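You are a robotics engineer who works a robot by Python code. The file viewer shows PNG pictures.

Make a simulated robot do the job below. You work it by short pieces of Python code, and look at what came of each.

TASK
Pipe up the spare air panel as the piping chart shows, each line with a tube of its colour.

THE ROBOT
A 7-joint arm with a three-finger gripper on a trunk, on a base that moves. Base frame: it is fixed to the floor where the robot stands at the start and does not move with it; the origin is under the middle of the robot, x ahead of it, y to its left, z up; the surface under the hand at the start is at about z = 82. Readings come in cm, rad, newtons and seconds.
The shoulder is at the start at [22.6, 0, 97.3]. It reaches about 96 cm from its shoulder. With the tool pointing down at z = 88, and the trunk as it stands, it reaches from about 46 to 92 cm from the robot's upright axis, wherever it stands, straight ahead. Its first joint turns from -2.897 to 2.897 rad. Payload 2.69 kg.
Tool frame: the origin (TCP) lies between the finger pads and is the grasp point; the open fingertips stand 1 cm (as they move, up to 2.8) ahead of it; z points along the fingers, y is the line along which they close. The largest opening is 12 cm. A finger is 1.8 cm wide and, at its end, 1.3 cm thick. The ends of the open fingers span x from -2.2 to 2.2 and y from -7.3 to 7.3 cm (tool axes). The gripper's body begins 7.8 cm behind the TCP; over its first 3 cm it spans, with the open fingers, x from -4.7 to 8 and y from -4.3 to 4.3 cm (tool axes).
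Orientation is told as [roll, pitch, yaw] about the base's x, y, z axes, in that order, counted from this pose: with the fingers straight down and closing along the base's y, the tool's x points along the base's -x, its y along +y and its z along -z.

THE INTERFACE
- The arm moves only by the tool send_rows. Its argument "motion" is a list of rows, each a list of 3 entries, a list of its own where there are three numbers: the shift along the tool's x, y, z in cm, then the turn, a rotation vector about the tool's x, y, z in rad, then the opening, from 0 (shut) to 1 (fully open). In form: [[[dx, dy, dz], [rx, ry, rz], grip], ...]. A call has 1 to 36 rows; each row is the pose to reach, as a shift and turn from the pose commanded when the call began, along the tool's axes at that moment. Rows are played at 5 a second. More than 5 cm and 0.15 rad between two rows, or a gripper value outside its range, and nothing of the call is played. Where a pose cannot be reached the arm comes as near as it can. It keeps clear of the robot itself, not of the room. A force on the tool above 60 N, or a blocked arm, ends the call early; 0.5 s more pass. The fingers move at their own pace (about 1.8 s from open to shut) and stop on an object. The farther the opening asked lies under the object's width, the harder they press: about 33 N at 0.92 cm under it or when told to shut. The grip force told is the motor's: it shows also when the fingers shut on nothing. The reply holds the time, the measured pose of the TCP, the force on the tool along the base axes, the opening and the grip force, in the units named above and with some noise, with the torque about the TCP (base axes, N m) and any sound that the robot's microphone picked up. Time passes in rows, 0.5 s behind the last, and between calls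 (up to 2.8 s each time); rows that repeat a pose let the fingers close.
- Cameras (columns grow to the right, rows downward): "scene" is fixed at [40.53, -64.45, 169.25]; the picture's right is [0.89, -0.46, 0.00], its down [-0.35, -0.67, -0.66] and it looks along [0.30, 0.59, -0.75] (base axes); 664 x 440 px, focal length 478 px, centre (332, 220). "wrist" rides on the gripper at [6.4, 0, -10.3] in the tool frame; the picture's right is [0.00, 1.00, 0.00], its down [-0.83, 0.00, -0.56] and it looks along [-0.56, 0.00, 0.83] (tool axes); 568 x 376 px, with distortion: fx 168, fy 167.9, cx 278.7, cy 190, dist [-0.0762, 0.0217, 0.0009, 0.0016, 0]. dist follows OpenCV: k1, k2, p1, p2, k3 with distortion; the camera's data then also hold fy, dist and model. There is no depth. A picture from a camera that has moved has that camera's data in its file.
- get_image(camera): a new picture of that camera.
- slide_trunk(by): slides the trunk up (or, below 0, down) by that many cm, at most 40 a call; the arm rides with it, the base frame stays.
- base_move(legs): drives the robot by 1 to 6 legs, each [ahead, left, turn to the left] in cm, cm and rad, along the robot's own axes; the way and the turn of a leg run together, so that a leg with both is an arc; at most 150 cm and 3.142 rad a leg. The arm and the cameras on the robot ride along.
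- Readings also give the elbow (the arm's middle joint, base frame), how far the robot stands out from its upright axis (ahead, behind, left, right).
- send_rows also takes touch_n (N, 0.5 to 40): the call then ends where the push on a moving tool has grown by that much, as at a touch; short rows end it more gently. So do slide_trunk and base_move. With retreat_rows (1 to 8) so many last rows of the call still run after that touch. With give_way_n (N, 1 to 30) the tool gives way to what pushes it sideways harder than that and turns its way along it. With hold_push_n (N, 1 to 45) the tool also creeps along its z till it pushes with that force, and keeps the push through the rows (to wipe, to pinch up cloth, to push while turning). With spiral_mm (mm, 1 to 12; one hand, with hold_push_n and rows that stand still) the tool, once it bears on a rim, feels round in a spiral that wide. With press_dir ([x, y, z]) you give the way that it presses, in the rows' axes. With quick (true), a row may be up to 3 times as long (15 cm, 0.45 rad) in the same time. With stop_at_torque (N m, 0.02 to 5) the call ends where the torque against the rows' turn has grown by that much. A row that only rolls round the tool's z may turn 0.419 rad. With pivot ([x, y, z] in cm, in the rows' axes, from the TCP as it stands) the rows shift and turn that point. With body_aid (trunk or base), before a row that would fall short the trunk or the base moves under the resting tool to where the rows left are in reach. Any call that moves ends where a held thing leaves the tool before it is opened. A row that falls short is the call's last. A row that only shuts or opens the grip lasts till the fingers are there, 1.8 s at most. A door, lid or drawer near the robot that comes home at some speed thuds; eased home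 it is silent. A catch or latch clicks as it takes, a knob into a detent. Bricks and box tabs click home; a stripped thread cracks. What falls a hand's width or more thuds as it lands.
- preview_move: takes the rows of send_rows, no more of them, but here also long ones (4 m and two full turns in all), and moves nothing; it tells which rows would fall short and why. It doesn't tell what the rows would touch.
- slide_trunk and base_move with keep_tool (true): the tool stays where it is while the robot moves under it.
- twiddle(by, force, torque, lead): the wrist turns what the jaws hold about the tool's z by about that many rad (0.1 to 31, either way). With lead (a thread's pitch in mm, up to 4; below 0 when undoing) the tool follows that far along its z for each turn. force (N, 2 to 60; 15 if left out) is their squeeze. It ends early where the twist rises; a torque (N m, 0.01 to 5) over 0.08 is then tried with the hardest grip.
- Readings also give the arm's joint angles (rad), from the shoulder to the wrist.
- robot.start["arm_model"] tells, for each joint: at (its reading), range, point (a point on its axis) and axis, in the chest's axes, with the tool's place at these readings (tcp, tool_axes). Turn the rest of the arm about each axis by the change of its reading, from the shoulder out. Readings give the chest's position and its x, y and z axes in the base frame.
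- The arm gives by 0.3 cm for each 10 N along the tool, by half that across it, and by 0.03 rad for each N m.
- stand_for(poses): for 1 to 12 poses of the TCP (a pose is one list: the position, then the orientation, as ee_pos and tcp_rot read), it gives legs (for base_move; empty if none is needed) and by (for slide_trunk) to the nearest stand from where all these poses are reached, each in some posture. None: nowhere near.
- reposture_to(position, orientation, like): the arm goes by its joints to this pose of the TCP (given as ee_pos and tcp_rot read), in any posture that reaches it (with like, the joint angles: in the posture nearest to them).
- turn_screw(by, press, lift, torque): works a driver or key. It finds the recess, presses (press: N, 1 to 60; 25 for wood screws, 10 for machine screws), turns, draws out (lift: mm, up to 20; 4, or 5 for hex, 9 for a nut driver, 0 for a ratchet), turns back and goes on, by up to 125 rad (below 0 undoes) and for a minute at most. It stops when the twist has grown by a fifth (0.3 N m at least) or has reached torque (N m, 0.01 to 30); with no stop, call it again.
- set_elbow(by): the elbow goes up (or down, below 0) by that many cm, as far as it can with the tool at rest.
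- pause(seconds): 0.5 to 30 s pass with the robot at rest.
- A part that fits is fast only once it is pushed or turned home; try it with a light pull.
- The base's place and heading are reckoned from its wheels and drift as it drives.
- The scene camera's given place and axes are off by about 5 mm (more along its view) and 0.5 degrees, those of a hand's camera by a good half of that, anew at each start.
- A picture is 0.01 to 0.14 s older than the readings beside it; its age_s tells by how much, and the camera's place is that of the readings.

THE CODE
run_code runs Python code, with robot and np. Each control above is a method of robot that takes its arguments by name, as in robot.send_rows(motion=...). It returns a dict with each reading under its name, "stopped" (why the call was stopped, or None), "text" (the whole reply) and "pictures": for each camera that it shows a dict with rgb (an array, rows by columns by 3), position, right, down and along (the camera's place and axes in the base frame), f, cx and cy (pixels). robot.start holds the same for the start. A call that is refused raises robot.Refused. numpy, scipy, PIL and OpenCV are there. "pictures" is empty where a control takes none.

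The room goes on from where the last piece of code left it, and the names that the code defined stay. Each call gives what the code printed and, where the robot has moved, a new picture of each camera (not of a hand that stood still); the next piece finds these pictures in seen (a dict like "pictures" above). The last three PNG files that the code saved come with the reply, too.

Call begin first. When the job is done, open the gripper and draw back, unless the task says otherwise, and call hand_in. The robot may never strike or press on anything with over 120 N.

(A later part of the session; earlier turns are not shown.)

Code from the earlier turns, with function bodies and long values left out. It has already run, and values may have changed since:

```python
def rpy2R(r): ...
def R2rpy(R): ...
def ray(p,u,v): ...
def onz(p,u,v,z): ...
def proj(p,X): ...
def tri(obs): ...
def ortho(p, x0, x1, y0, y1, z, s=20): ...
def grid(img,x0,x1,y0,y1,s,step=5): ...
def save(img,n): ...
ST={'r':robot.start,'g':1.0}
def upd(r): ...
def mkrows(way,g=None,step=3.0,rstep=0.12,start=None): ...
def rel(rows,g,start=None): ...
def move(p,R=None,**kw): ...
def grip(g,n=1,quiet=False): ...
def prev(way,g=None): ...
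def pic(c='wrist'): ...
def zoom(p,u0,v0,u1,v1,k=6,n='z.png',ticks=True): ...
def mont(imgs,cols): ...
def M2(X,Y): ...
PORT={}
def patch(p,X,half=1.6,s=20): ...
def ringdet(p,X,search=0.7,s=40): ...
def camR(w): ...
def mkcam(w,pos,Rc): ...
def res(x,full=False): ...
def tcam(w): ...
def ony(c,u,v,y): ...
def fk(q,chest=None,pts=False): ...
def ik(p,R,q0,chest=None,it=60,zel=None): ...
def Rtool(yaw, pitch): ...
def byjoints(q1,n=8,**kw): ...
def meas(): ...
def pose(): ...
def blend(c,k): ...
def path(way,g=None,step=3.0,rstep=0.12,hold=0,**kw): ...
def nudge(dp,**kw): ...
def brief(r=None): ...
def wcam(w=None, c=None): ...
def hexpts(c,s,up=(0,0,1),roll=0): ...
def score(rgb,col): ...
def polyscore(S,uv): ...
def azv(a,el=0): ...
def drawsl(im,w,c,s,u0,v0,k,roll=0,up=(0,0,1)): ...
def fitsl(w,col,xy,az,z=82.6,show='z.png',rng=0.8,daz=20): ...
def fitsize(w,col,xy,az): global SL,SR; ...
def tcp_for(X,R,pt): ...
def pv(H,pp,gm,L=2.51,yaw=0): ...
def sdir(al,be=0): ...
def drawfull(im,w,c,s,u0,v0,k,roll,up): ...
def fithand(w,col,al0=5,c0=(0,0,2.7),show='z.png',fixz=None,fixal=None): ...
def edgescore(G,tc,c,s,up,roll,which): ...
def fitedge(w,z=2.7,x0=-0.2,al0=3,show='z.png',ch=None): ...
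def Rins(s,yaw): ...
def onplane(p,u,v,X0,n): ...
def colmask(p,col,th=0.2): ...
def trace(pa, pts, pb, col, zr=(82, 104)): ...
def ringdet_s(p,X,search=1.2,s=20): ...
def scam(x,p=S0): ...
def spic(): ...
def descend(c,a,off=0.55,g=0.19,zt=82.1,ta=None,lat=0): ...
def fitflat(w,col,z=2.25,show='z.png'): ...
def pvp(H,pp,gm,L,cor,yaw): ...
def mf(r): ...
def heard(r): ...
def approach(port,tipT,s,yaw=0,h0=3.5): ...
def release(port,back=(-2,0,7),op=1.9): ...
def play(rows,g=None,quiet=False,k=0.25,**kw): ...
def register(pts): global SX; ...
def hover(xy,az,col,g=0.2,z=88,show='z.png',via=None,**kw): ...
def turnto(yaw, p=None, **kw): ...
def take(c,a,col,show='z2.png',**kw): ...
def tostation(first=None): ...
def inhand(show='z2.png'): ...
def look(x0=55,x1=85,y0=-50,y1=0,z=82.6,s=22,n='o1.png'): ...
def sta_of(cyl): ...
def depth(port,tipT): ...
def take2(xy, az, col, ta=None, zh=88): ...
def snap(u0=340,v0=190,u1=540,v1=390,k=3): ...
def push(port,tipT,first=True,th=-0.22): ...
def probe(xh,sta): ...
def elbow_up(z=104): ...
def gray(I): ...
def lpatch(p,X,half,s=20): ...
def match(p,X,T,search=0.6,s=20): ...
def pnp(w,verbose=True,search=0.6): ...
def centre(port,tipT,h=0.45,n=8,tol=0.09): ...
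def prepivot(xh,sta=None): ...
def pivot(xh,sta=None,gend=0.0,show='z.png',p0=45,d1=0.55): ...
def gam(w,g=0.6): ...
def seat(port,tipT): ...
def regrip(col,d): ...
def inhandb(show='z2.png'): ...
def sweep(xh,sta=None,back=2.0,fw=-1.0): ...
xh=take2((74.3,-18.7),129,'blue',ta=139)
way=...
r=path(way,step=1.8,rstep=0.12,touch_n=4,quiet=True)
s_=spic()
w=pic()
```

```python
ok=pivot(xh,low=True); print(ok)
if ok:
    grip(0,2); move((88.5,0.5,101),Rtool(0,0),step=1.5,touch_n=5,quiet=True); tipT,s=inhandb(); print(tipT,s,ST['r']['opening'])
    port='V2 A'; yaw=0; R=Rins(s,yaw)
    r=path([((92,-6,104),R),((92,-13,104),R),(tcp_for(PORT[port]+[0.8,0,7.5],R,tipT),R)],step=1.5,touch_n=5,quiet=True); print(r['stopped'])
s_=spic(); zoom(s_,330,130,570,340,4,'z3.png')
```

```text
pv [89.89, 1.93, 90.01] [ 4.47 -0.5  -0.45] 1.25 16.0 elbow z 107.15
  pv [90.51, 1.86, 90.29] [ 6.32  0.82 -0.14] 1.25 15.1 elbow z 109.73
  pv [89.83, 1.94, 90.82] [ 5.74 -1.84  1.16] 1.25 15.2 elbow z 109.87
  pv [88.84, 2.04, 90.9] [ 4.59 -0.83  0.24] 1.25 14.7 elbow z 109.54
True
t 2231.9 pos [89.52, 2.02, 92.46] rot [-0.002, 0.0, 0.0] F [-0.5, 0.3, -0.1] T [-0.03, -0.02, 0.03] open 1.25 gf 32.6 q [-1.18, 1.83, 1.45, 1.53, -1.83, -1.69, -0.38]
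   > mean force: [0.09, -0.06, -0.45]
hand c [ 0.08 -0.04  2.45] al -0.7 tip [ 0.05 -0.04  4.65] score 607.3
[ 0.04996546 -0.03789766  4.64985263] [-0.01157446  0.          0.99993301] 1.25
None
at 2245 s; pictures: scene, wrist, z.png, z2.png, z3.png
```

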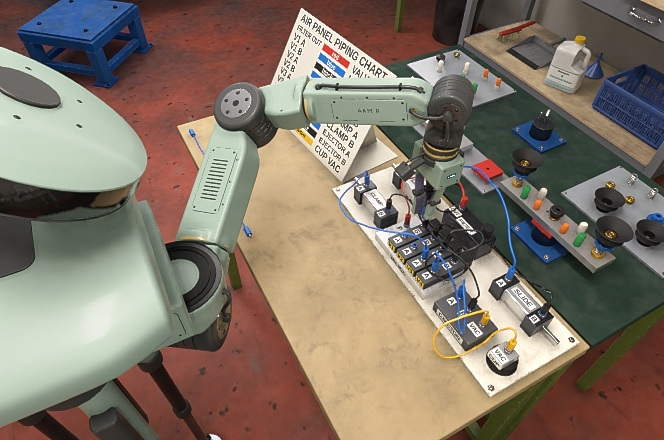

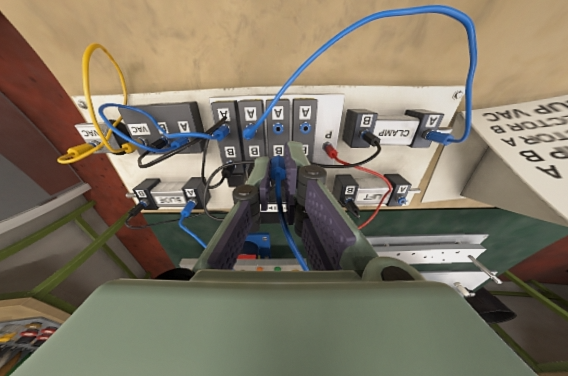

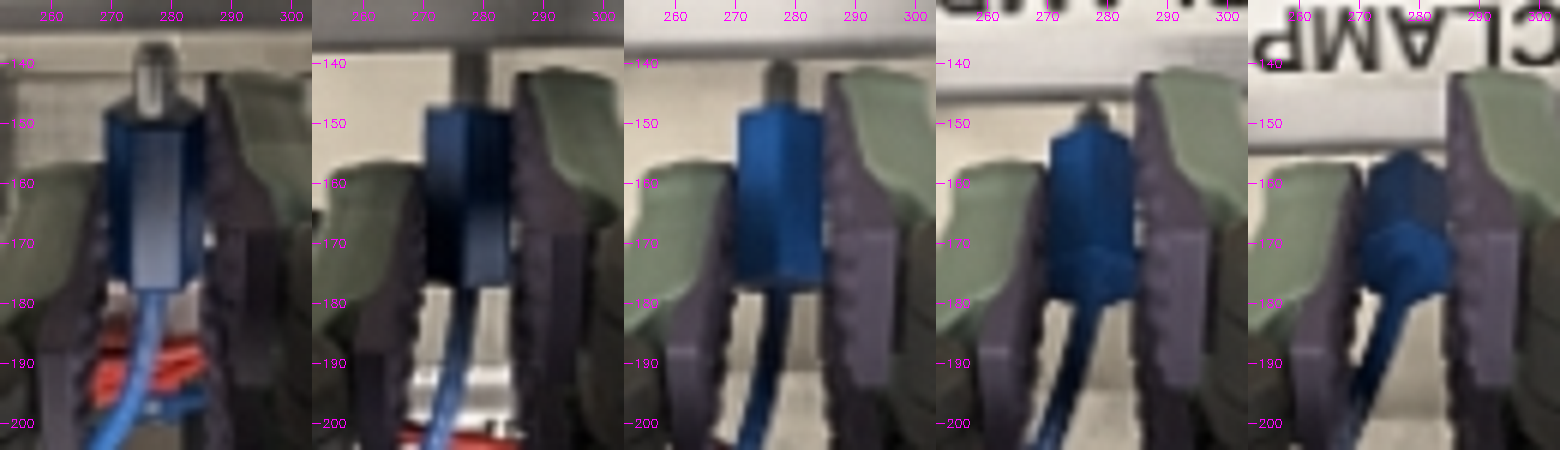

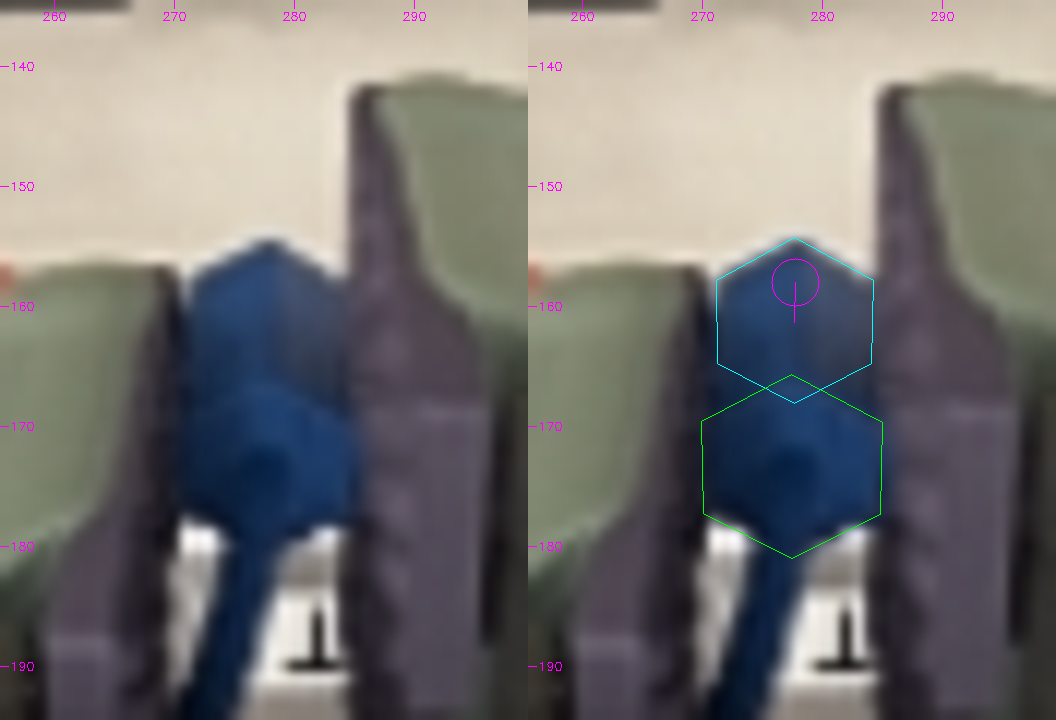

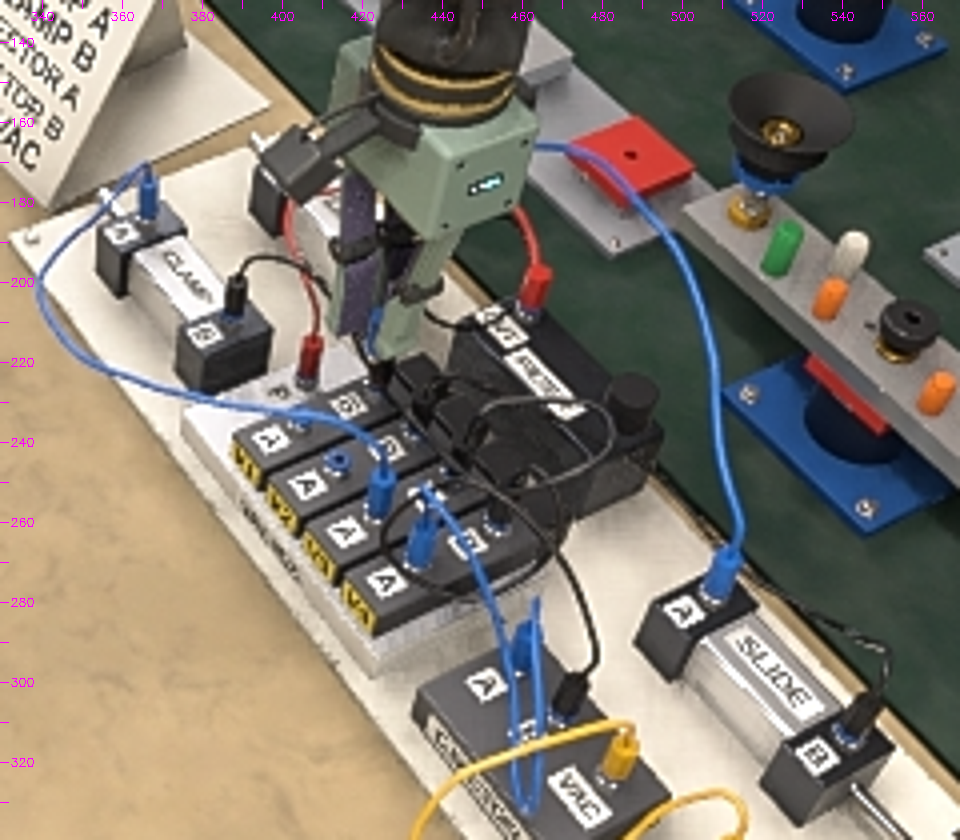

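```python
r=path([(tcp_for(PORT[port]+[0.8,0,1.6],R,tipT),R),(tcp_for(PORT[port]+[0,0,0.9],R,tipT),R)],step=0.7,touch_n=3.5,quiet=True); print(r['stopped'])
okc=centre(port,tipT); print(okc,ST['r']['ft_force'])
w=pic(); zoom(gam(w,0.8),210,80,350,220,6,'z.png')
s_=spic(); zoom(s_,350,140,550,310,5,'z3.png')
```

```text
None
pnp rings 1 labels 15 dp [-0.05 -0.08 -0.04] dr [ 0.0004  0.0102 -0.0001] res 0.33
  tip-port [ 0.03 -0.01  0.81]
  tip-port [0.05 0.   0.56]
True [0.0, -0.5, 0.2]
at 2249 s; pictures: scene, wrist, z.png, z3.png
```

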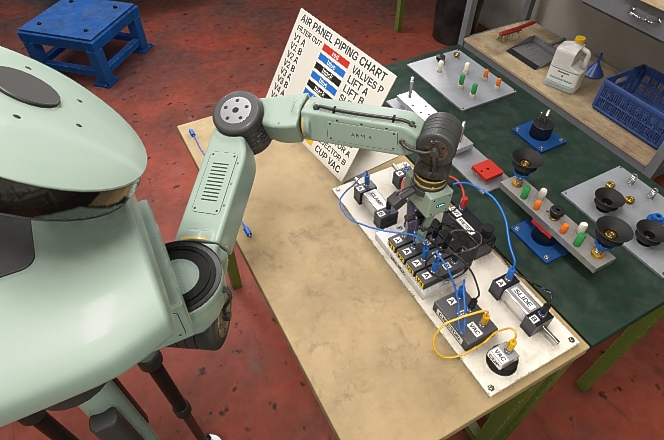

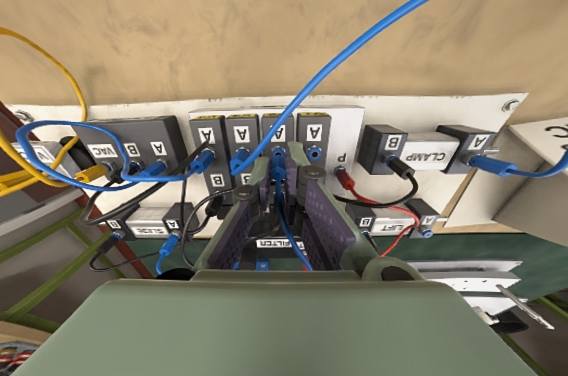

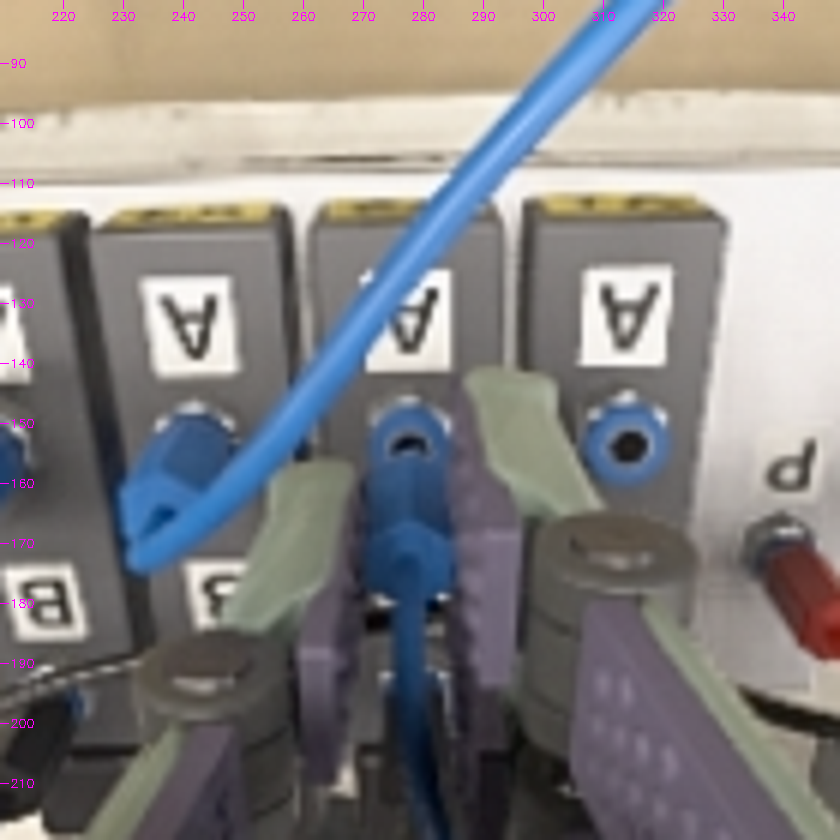

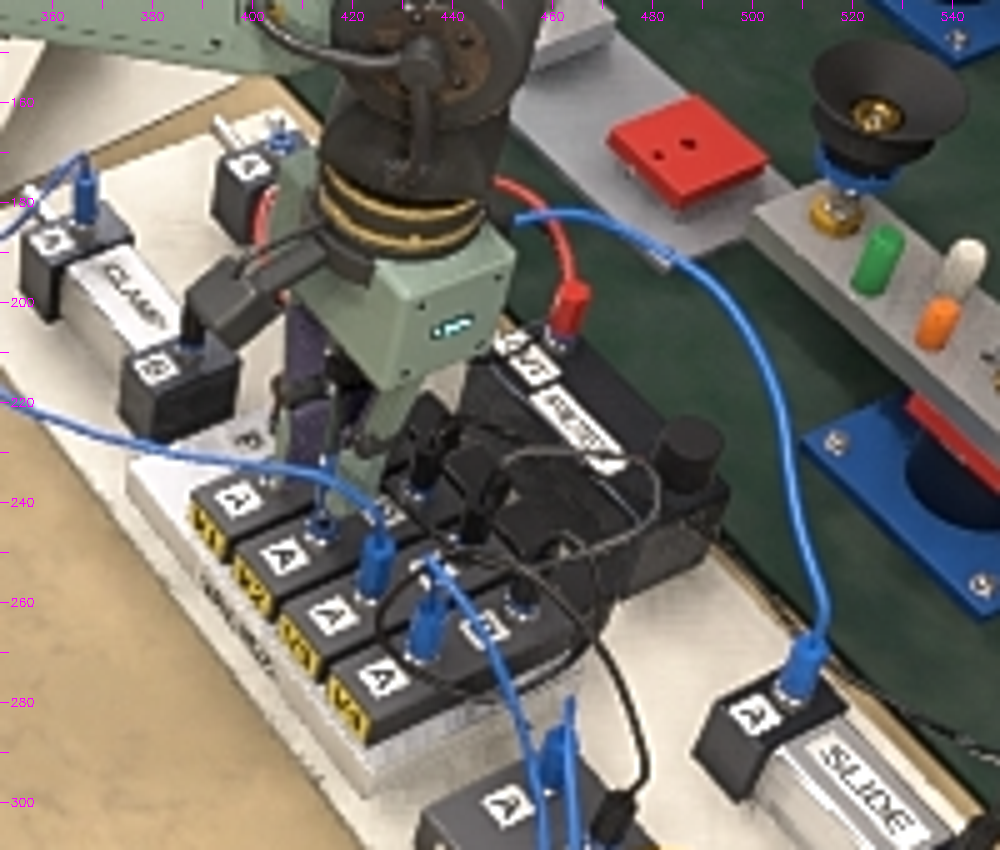

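```python
ok=push(port,tipT); print(ok)
if ok: print(release(port,back=(-2,0,9),op=1.8))
s_=spic(); zoom(s_,330,130,570,340,4,'z3.png')
```

```text
first resistance [-0.04 -0.01 -0.17] [0.3, -0.1, -0.4] []
False
at 2251 s; pictures: scene, wrist, z3.png
```

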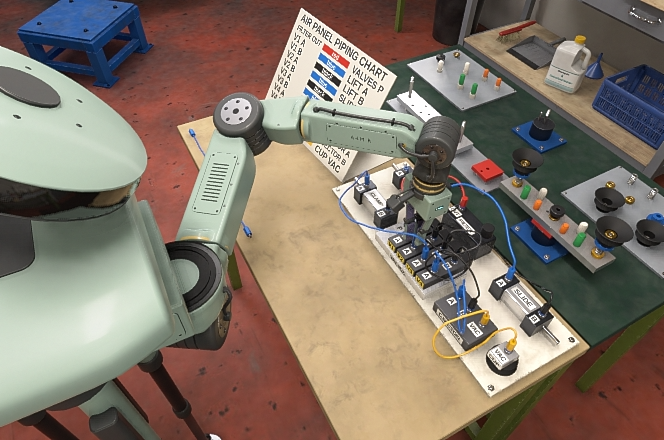

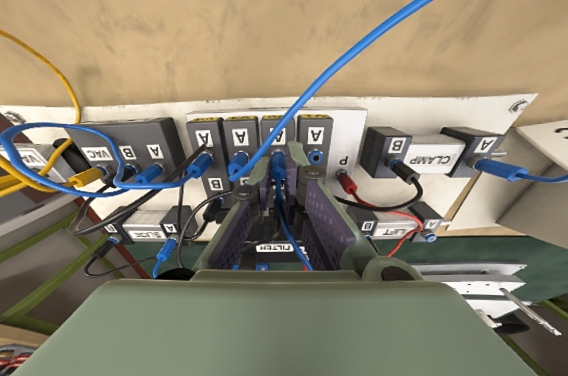

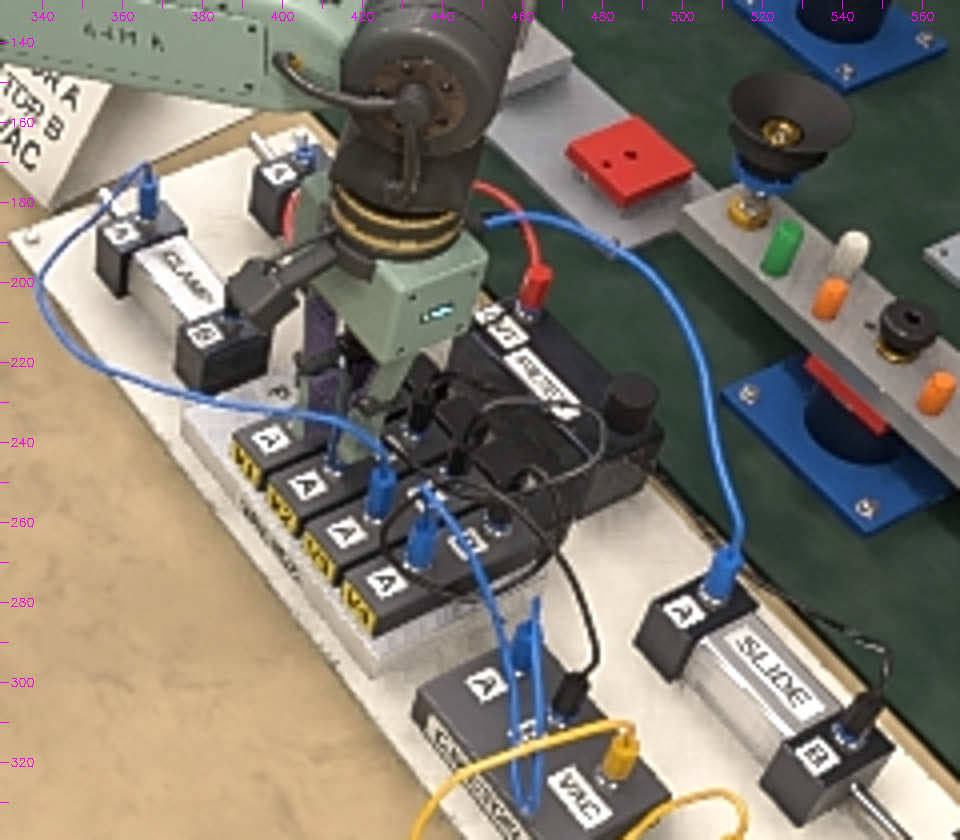

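```python
ok=push(port,tipT,first=False); print(ok)
if ok: print(release(port,back=(-2,0,9),op=1.8))
s_=spic(); zoom(s_,330,130,570,340,4,'z3.png')
```

```text
push [-1.86  0.24  5.62] [-0.04 -0.01 -0.23]
  push [-1.18 -1.6   6.04] [-0.04 -0.01 -0.25]
  push [0.51 0.3  8.13] [-0.04 -0.01 -0.32]
  push [ 0.56  0.85 11.97] [-0.04 -0.01 -0.44]
    ['heard: snap']
  push [-0.29  0.37  8.95] [-0.04 -0.01 -0.74]
  push [-0.56  0.53 12.27] [-0.04 -0.01 -0.83]
  push [-1.23 -1.19 14.77] [-0.04 -0.01 -0.84]
  pull [-1.44 -0.52 -9.14] [-0.04 -0.01 -0.75]
  snap ['heard: snap'] holds True
True
True
at 2271 s; pictures: scene, wrist, z3.png
```

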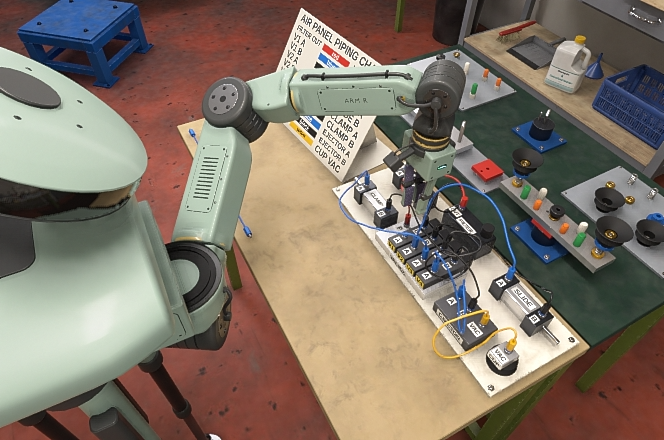

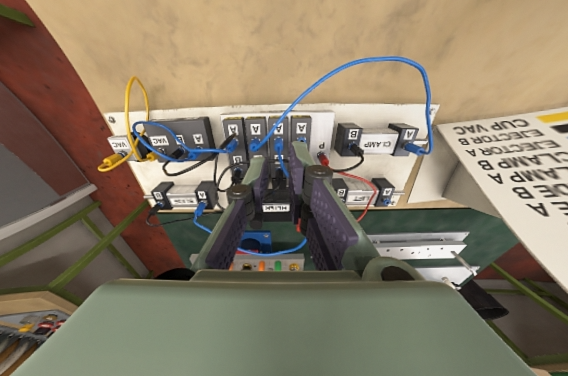

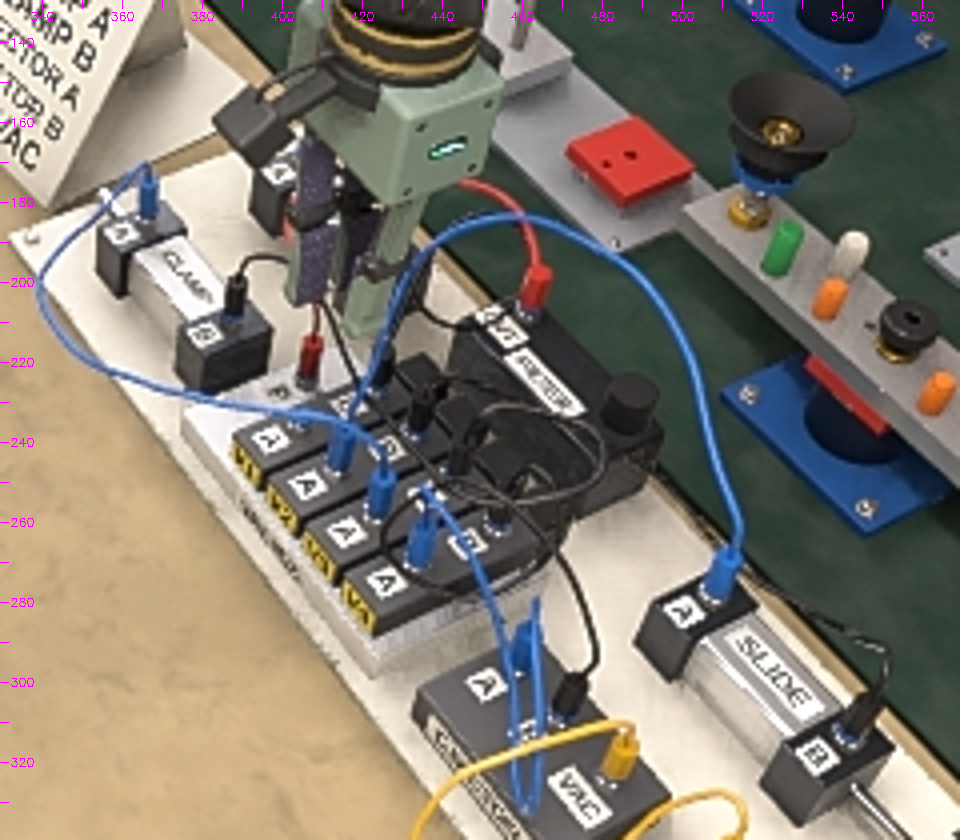

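```python
r=path([((76,-8,107),Rtool(10,0)),((66,6,104),Rtool(50,0)),((58,11,96),Rtool(88,0))],step=2.5,rstep=0.14,touch_n=6,quiet=True,g=0.25); print(r['joint angles'])
xh=take2((56.4,9.9),-90,'blue'); print(xh); print(brief())
```

```text
[-2.082, 1.731, 1.105, 2.169, -1.974, -1.868, -1.721]
sleeve [56.29 10.01 82.6 ] az -90.4 fill 0.86
touch z [56.3, 10.47, 84.88] True [-0.7, 0.0, 0.1]
opening 1.39 19.5
in hand x 0.61 score 455
in hand x 0.61 score 421
0.6100000000000008
t 2297.5 pos [56.23, 10.54, 86.81] rot [0.005, -0.003, 1.564] F [-0.7, 0.5, -0.7] T [-0.03, 0.0, -0.02] open 1.39 gf 19.8 q [-2.1, 1.4, 1.16, 2.31, -1.72, -1.99, -1.78]
None
at 2298 s; pictures: scene, wrist, z.png, z2.png
```

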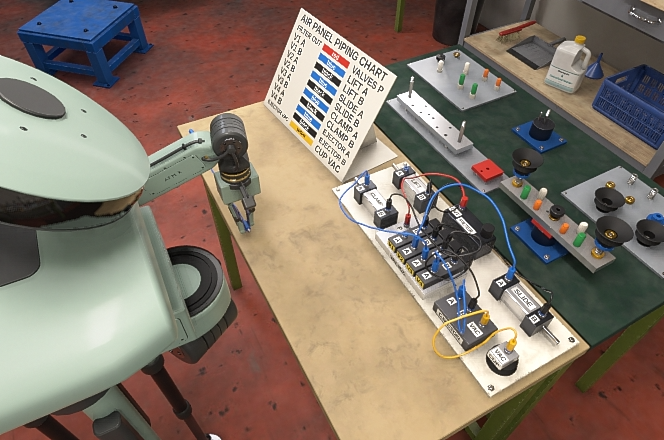

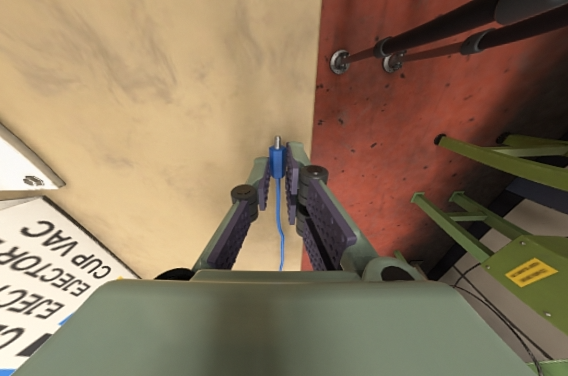

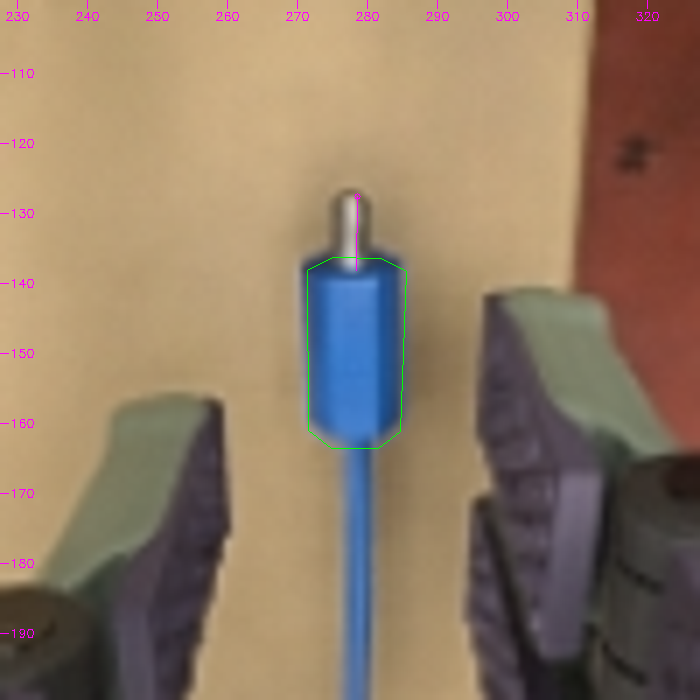

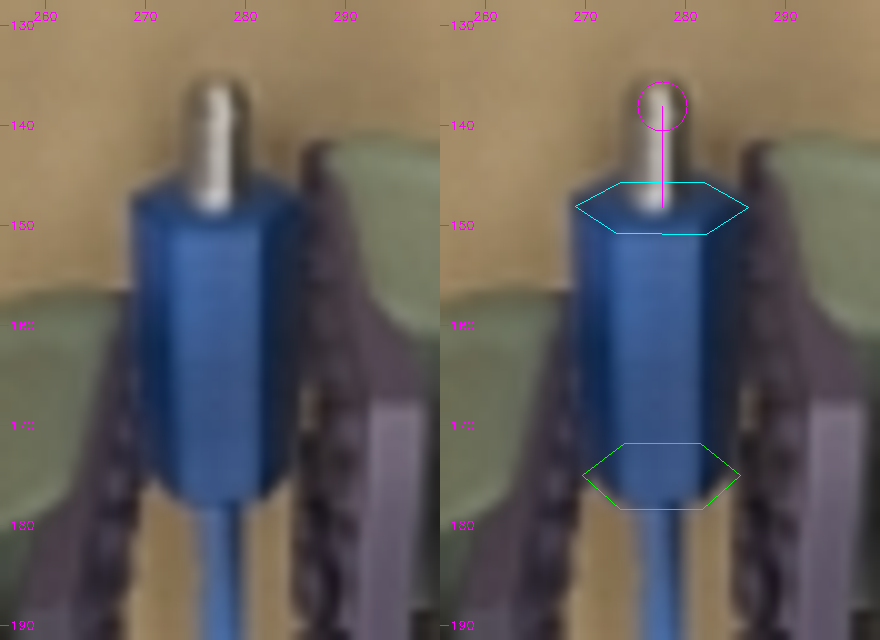

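```python
r=path([((60,7,92),Rtool(90,0)),((68,-6,93),Rtool(92,0)),((70,-20,93),Rtool(90,0))],step=2,touch_n=5,quiet=True); print(r['stopped'],r['elbow'])
if not r['stopped']:
    r=path([((72,-15,104),Rtool(90,0)),((80,-3,110),Rtool(85,0)),((90,4,109),Rtool(70,0)),((95,5,103),Rtool(45,5)),((92,3,99.5),Rtool(15,32)),((89.5,2,97),Rtool(0,45))],step=2,rstep=0.12,touch_n=5,quiet=True); print(r['stopped'],r['elbow'])
s_=spic(); zoom(s_,240,100,480,300,4,'z3.png')
```

```text
None [52.73, 11.82, 114.38]
None [42.55, 17.57, 100.89]
at 2336 s; pictures: scene, wrist, z3.png
```

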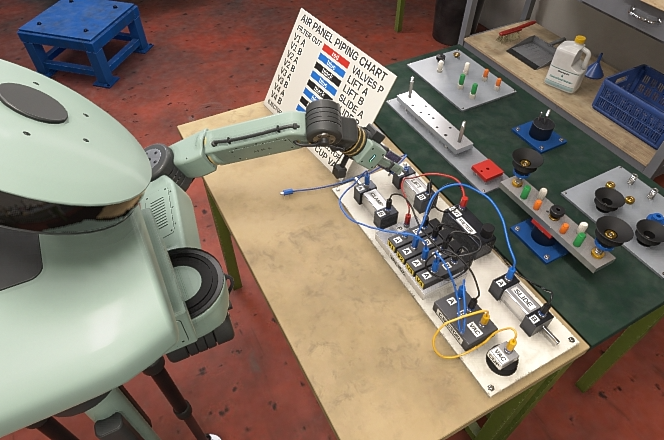

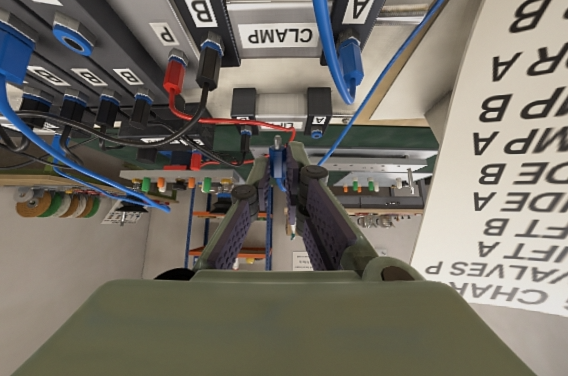

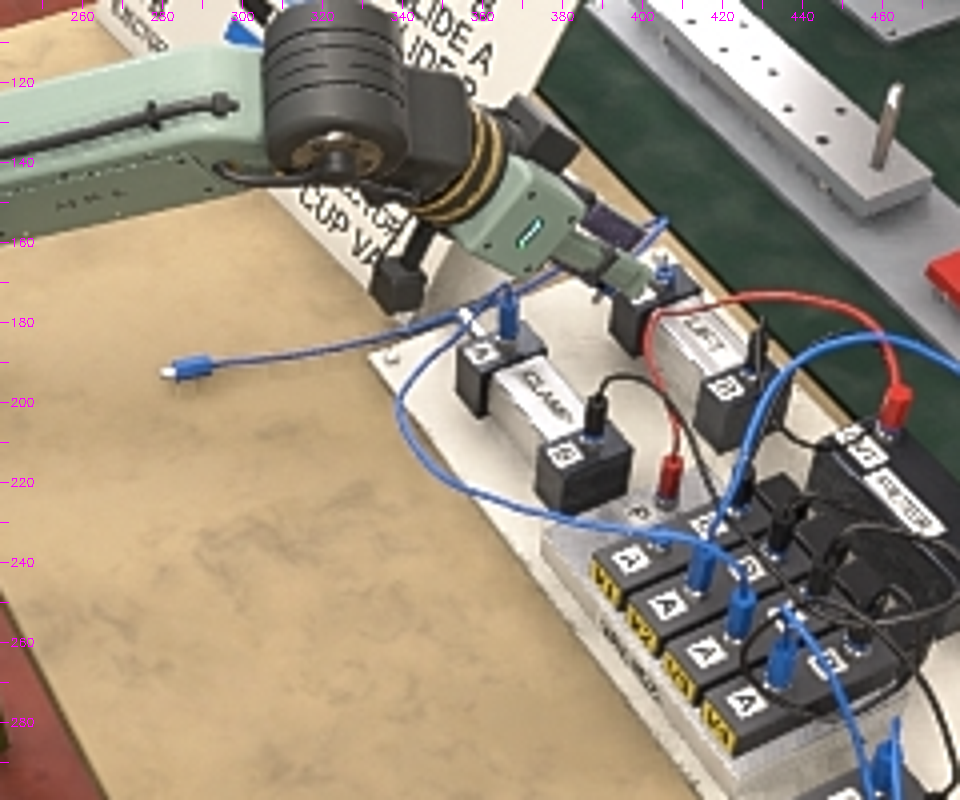

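```python
elbow_up(106)
print(sweep(xh),ST['r']['ft_force'])
s_=spic(); zoom(s_,270,120,470,290,5,'z3.png')
w=pic(); zoom(w,180,60,440,260,4,'z.png')
```

```text
elbow [40.79, 17.08, 106.24] None
True [0.1, 0.1, 0.3]
at 2343 s; pictures: scene, wrist, z3.png, z.png
```

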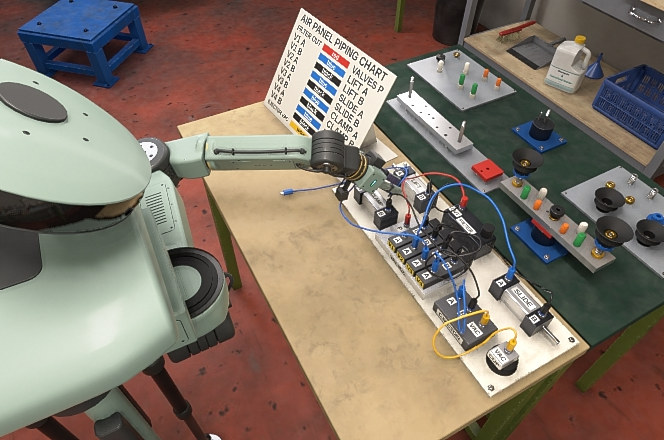

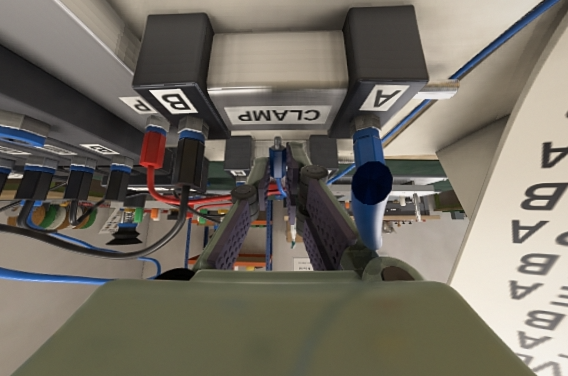

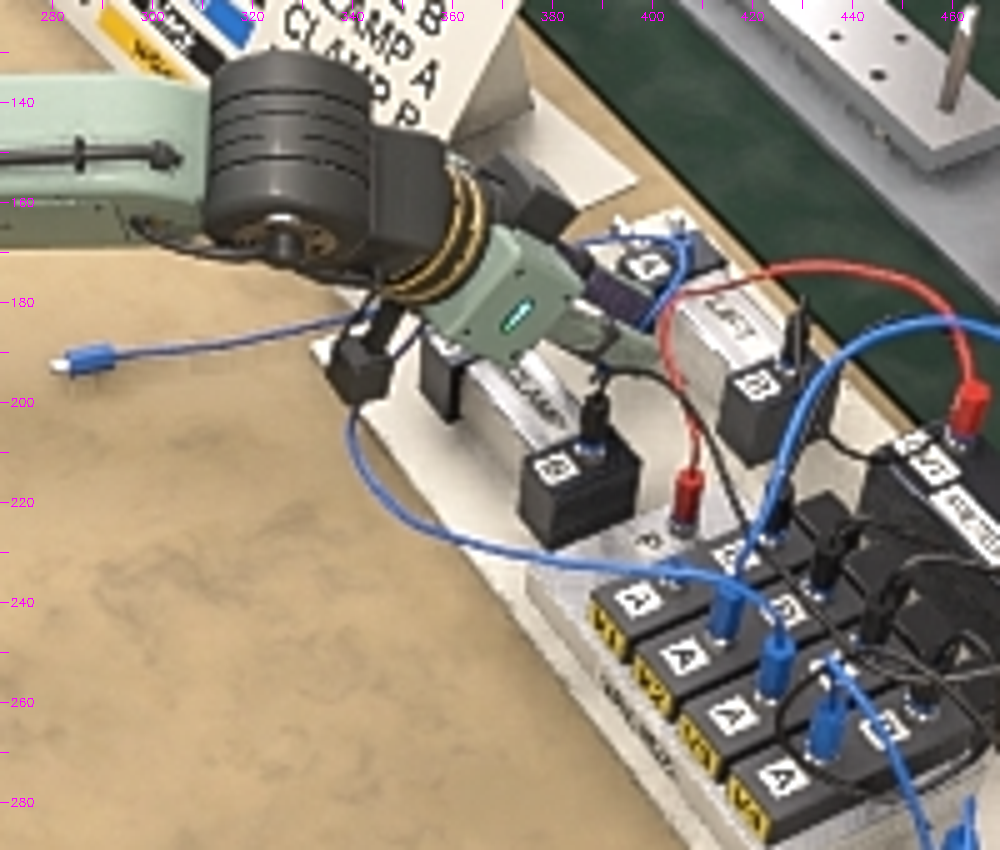

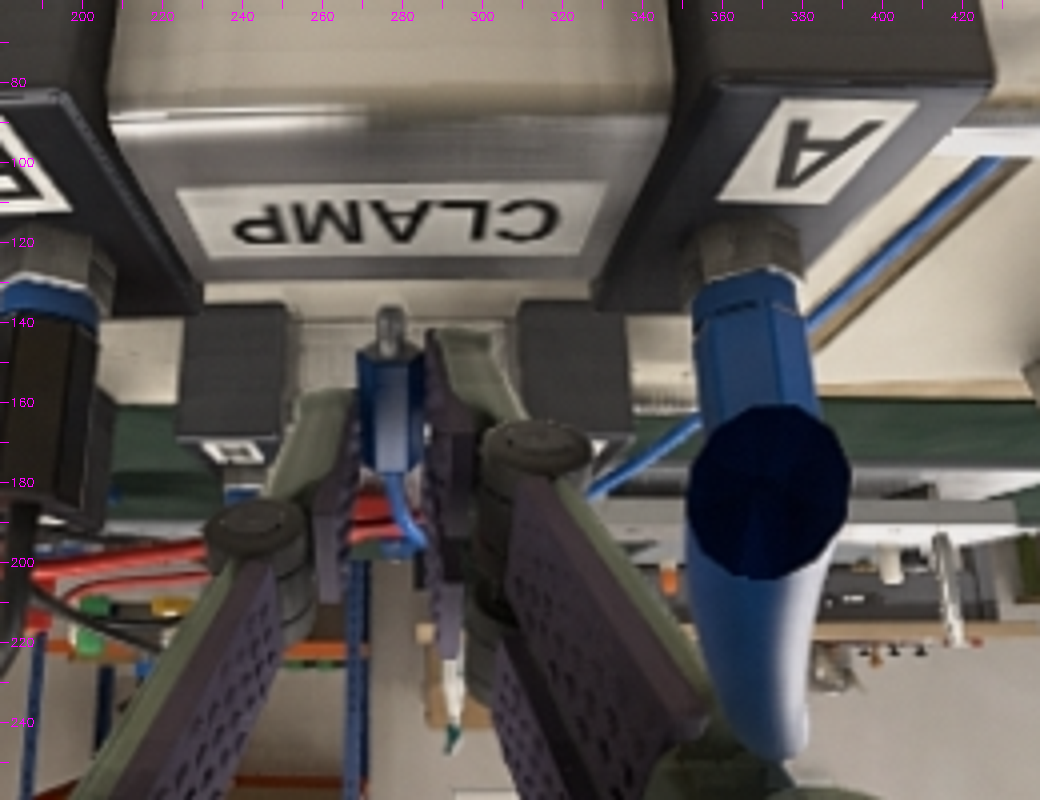

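```python
ok=pivot(xh,low=True); print(ok)
if ok:
    grip(0,2); move((88.5,4.5,102),Rtool(0,0),step=1.5,touch_n=5,quiet=True); tipT,s=inhandb(); print(tipT,s,ST['r']['opening'])
s_=spic(); zoom(s_,270,100,470,270,5,'z3.png')
```

```text
pv [89.95, 1.92, 90.14] [ 7.84 -0.3   0.51] 1.39 19.6 elbow z 108.25
  pv [90.72, 1.99, 90.2] [7.55 0.21 0.1 ] 1.23 15.1 elbow z 110.03
  pv [89.75, 2.01, 90.71] [ 5.45 -0.67 -0.63] 1.23 15.5 elbow z 110.62
  pv [88.78, 2.01, 90.94] [ 3.89  0.55 -1.03] 1.23 14.4 elbow z 110.49
True
t 2358.0 pos [89.44, 1.89, 92.68] rot [0.006, -0.001, -0.001] F [0.3, -0.1, -0.4] T [-0.01, 0.03, 0.02] open 1.2 gf 32.7 q [-1.18, 1.9, 1.48, 1.52, -1.89, -1.67, -0.37]
   > mean force: [0.13, 0.03, 0.01]
hand c [ 0.05 -0.02  2.45] al -4.5 tip [-0.12 -0.02  4.64] score 370.9
[-0.11868325 -0.01671693  4.64324986] [-0.07827563  0.          0.99693176] 1.2
at 2363 s; pictures: scene, wrist, z.png, z2.png, z3.png
```

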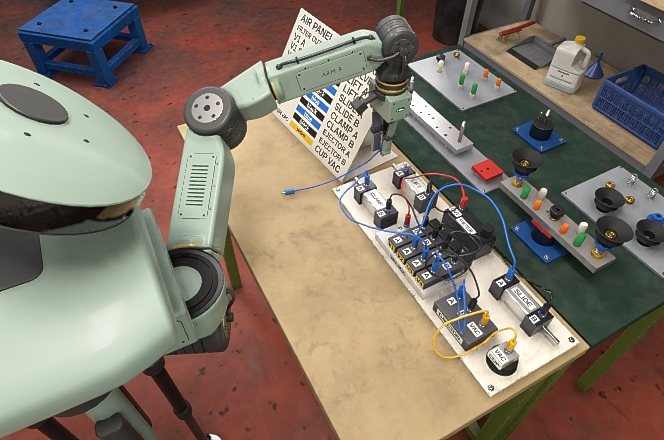

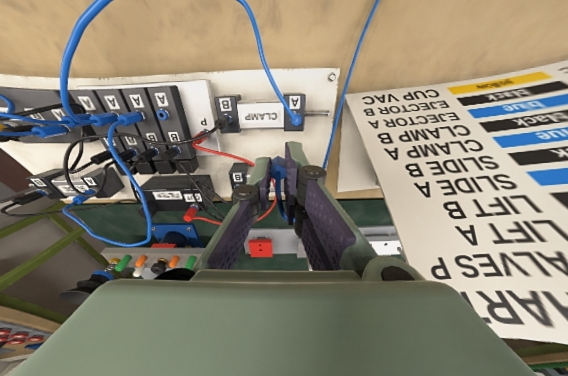

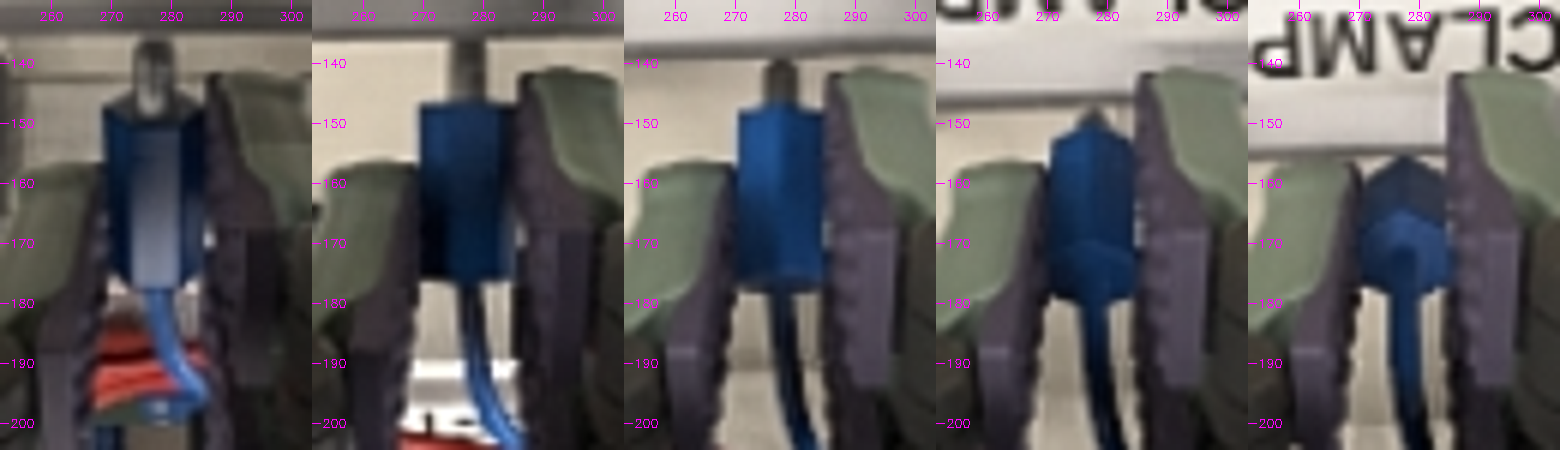

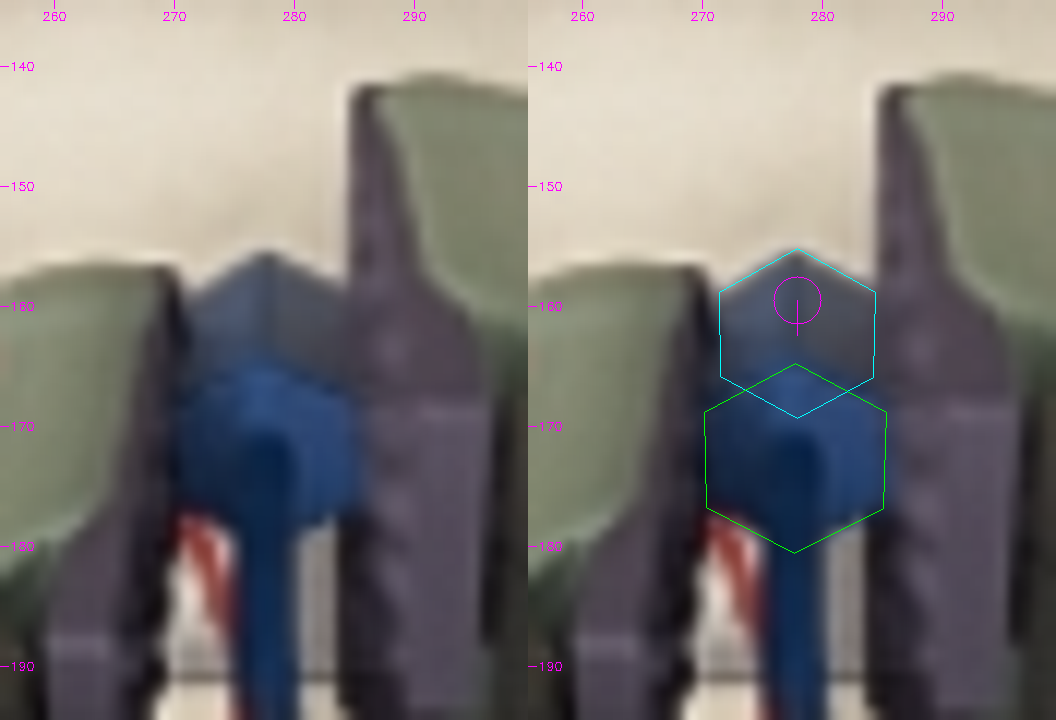

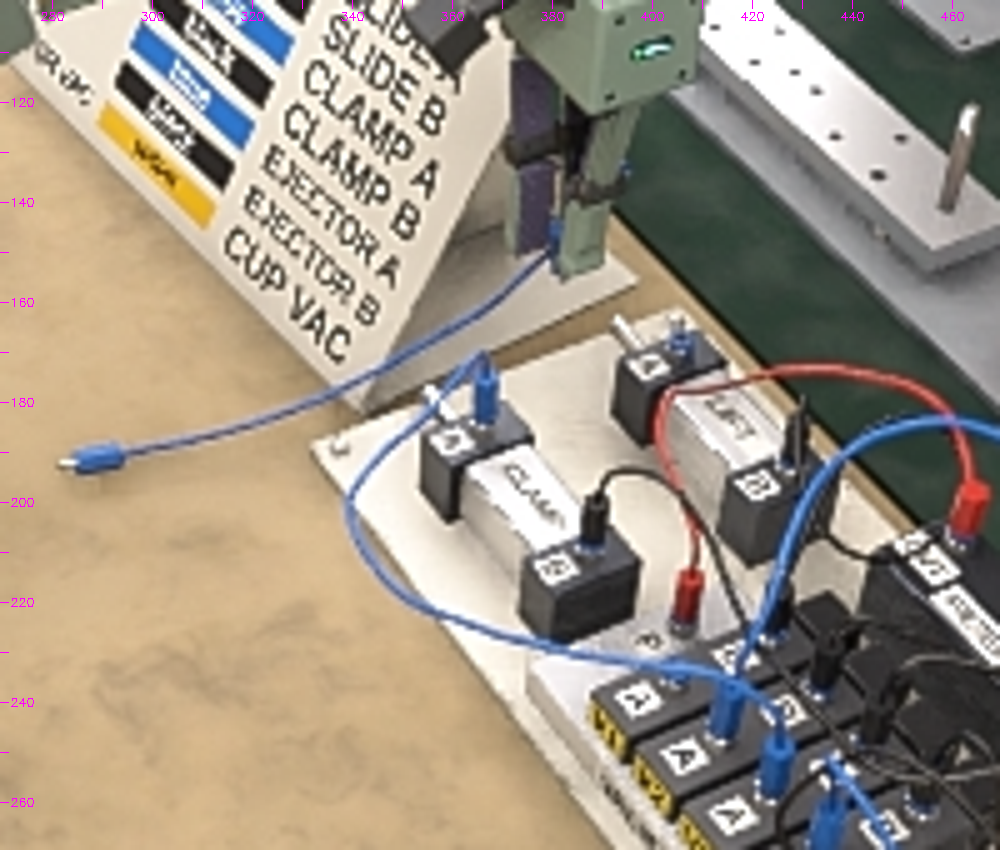

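```python
port='V1 A'; yaw=75; R=Rins(s,yaw)
way=[((85,4,111),Rtool(25,0)),((80,-2,112),Rtool(60,0)),((82,-9,108),Rtool(80,0)),(tcp_for(PORT[port]+[0,0,6],R,tipT),R)]
r=path(way,step=2,rstep=0.12,touch_n=4,quiet=True); print(r['stopped'],r['joint angles'])
s_=spic(); zoom(s_,270,120,520,320,4,'z3.png')
```

```text
OFF THE COMMANDED POSE
t 2368.8 pos [82.19, 0.36, 111.73] rot [0.007, -0.007, 0.815] F [-0.5, 0.4, -0.3] T [0.0, -0.01, 0.0] open 1.2 gf 32.9 q [-1.25, 2.1, 1.18, 1.41, -2.08, -2.0, -1.2]
   > out of reach, approached as far as the arm can: row 9 (row 9: the arm would meet the robot's body; short by 0.4 cm and 0.035 rad)
off [-1.253, 2.103, 1.175, 1.412, -2.077, -1.997, -1.196]
at 2369 s; pictures: scene, wrist, z3.png
```

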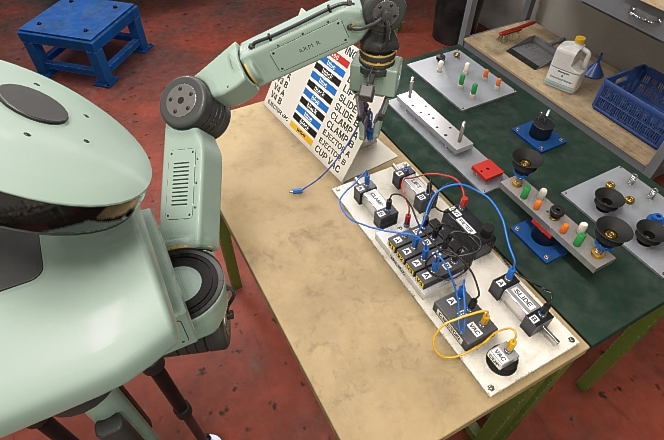

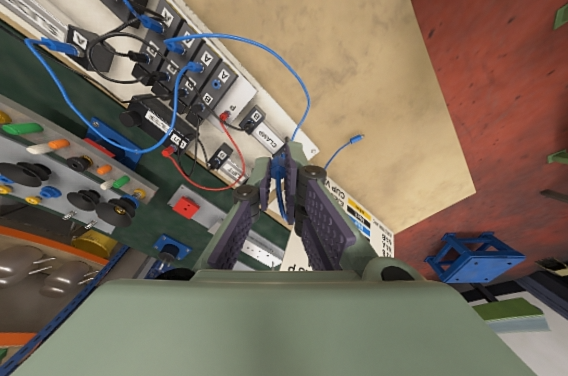

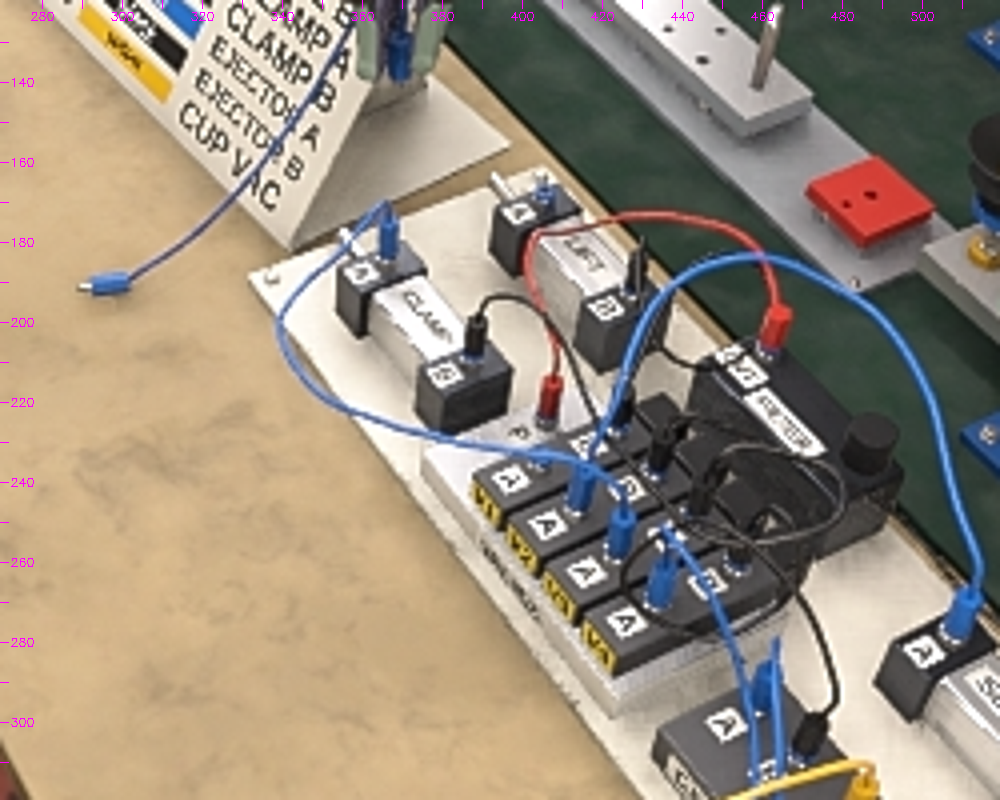

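```python
ST['c']=meas()
way=[((82,-5,108),Rtool(65,0)),((83,-10,104),Rtool(80,0)),(tcp_for(PORT[port]+[0,0,6],R,tipT),R)]
t=prev(way+[(tcp_for(PORT[port]+[0,0,-1.2],R,tipT),R)])
if 'every row' in t['text']:
    r=path(way,step=1.5,rstep=0.1,touch_n=4,quiet=True); print(r['stopped'],r['joint angles'])
s_=spic(); zoom(s_,270,120,520,320,4,'z3.png')
```

```text
every row is in reach
None [-1.091, 1.955, 1.302, 1.656, -2.059, -1.766, -1.995]
at 2377 s; pictures: scene, wrist, z3.png
```

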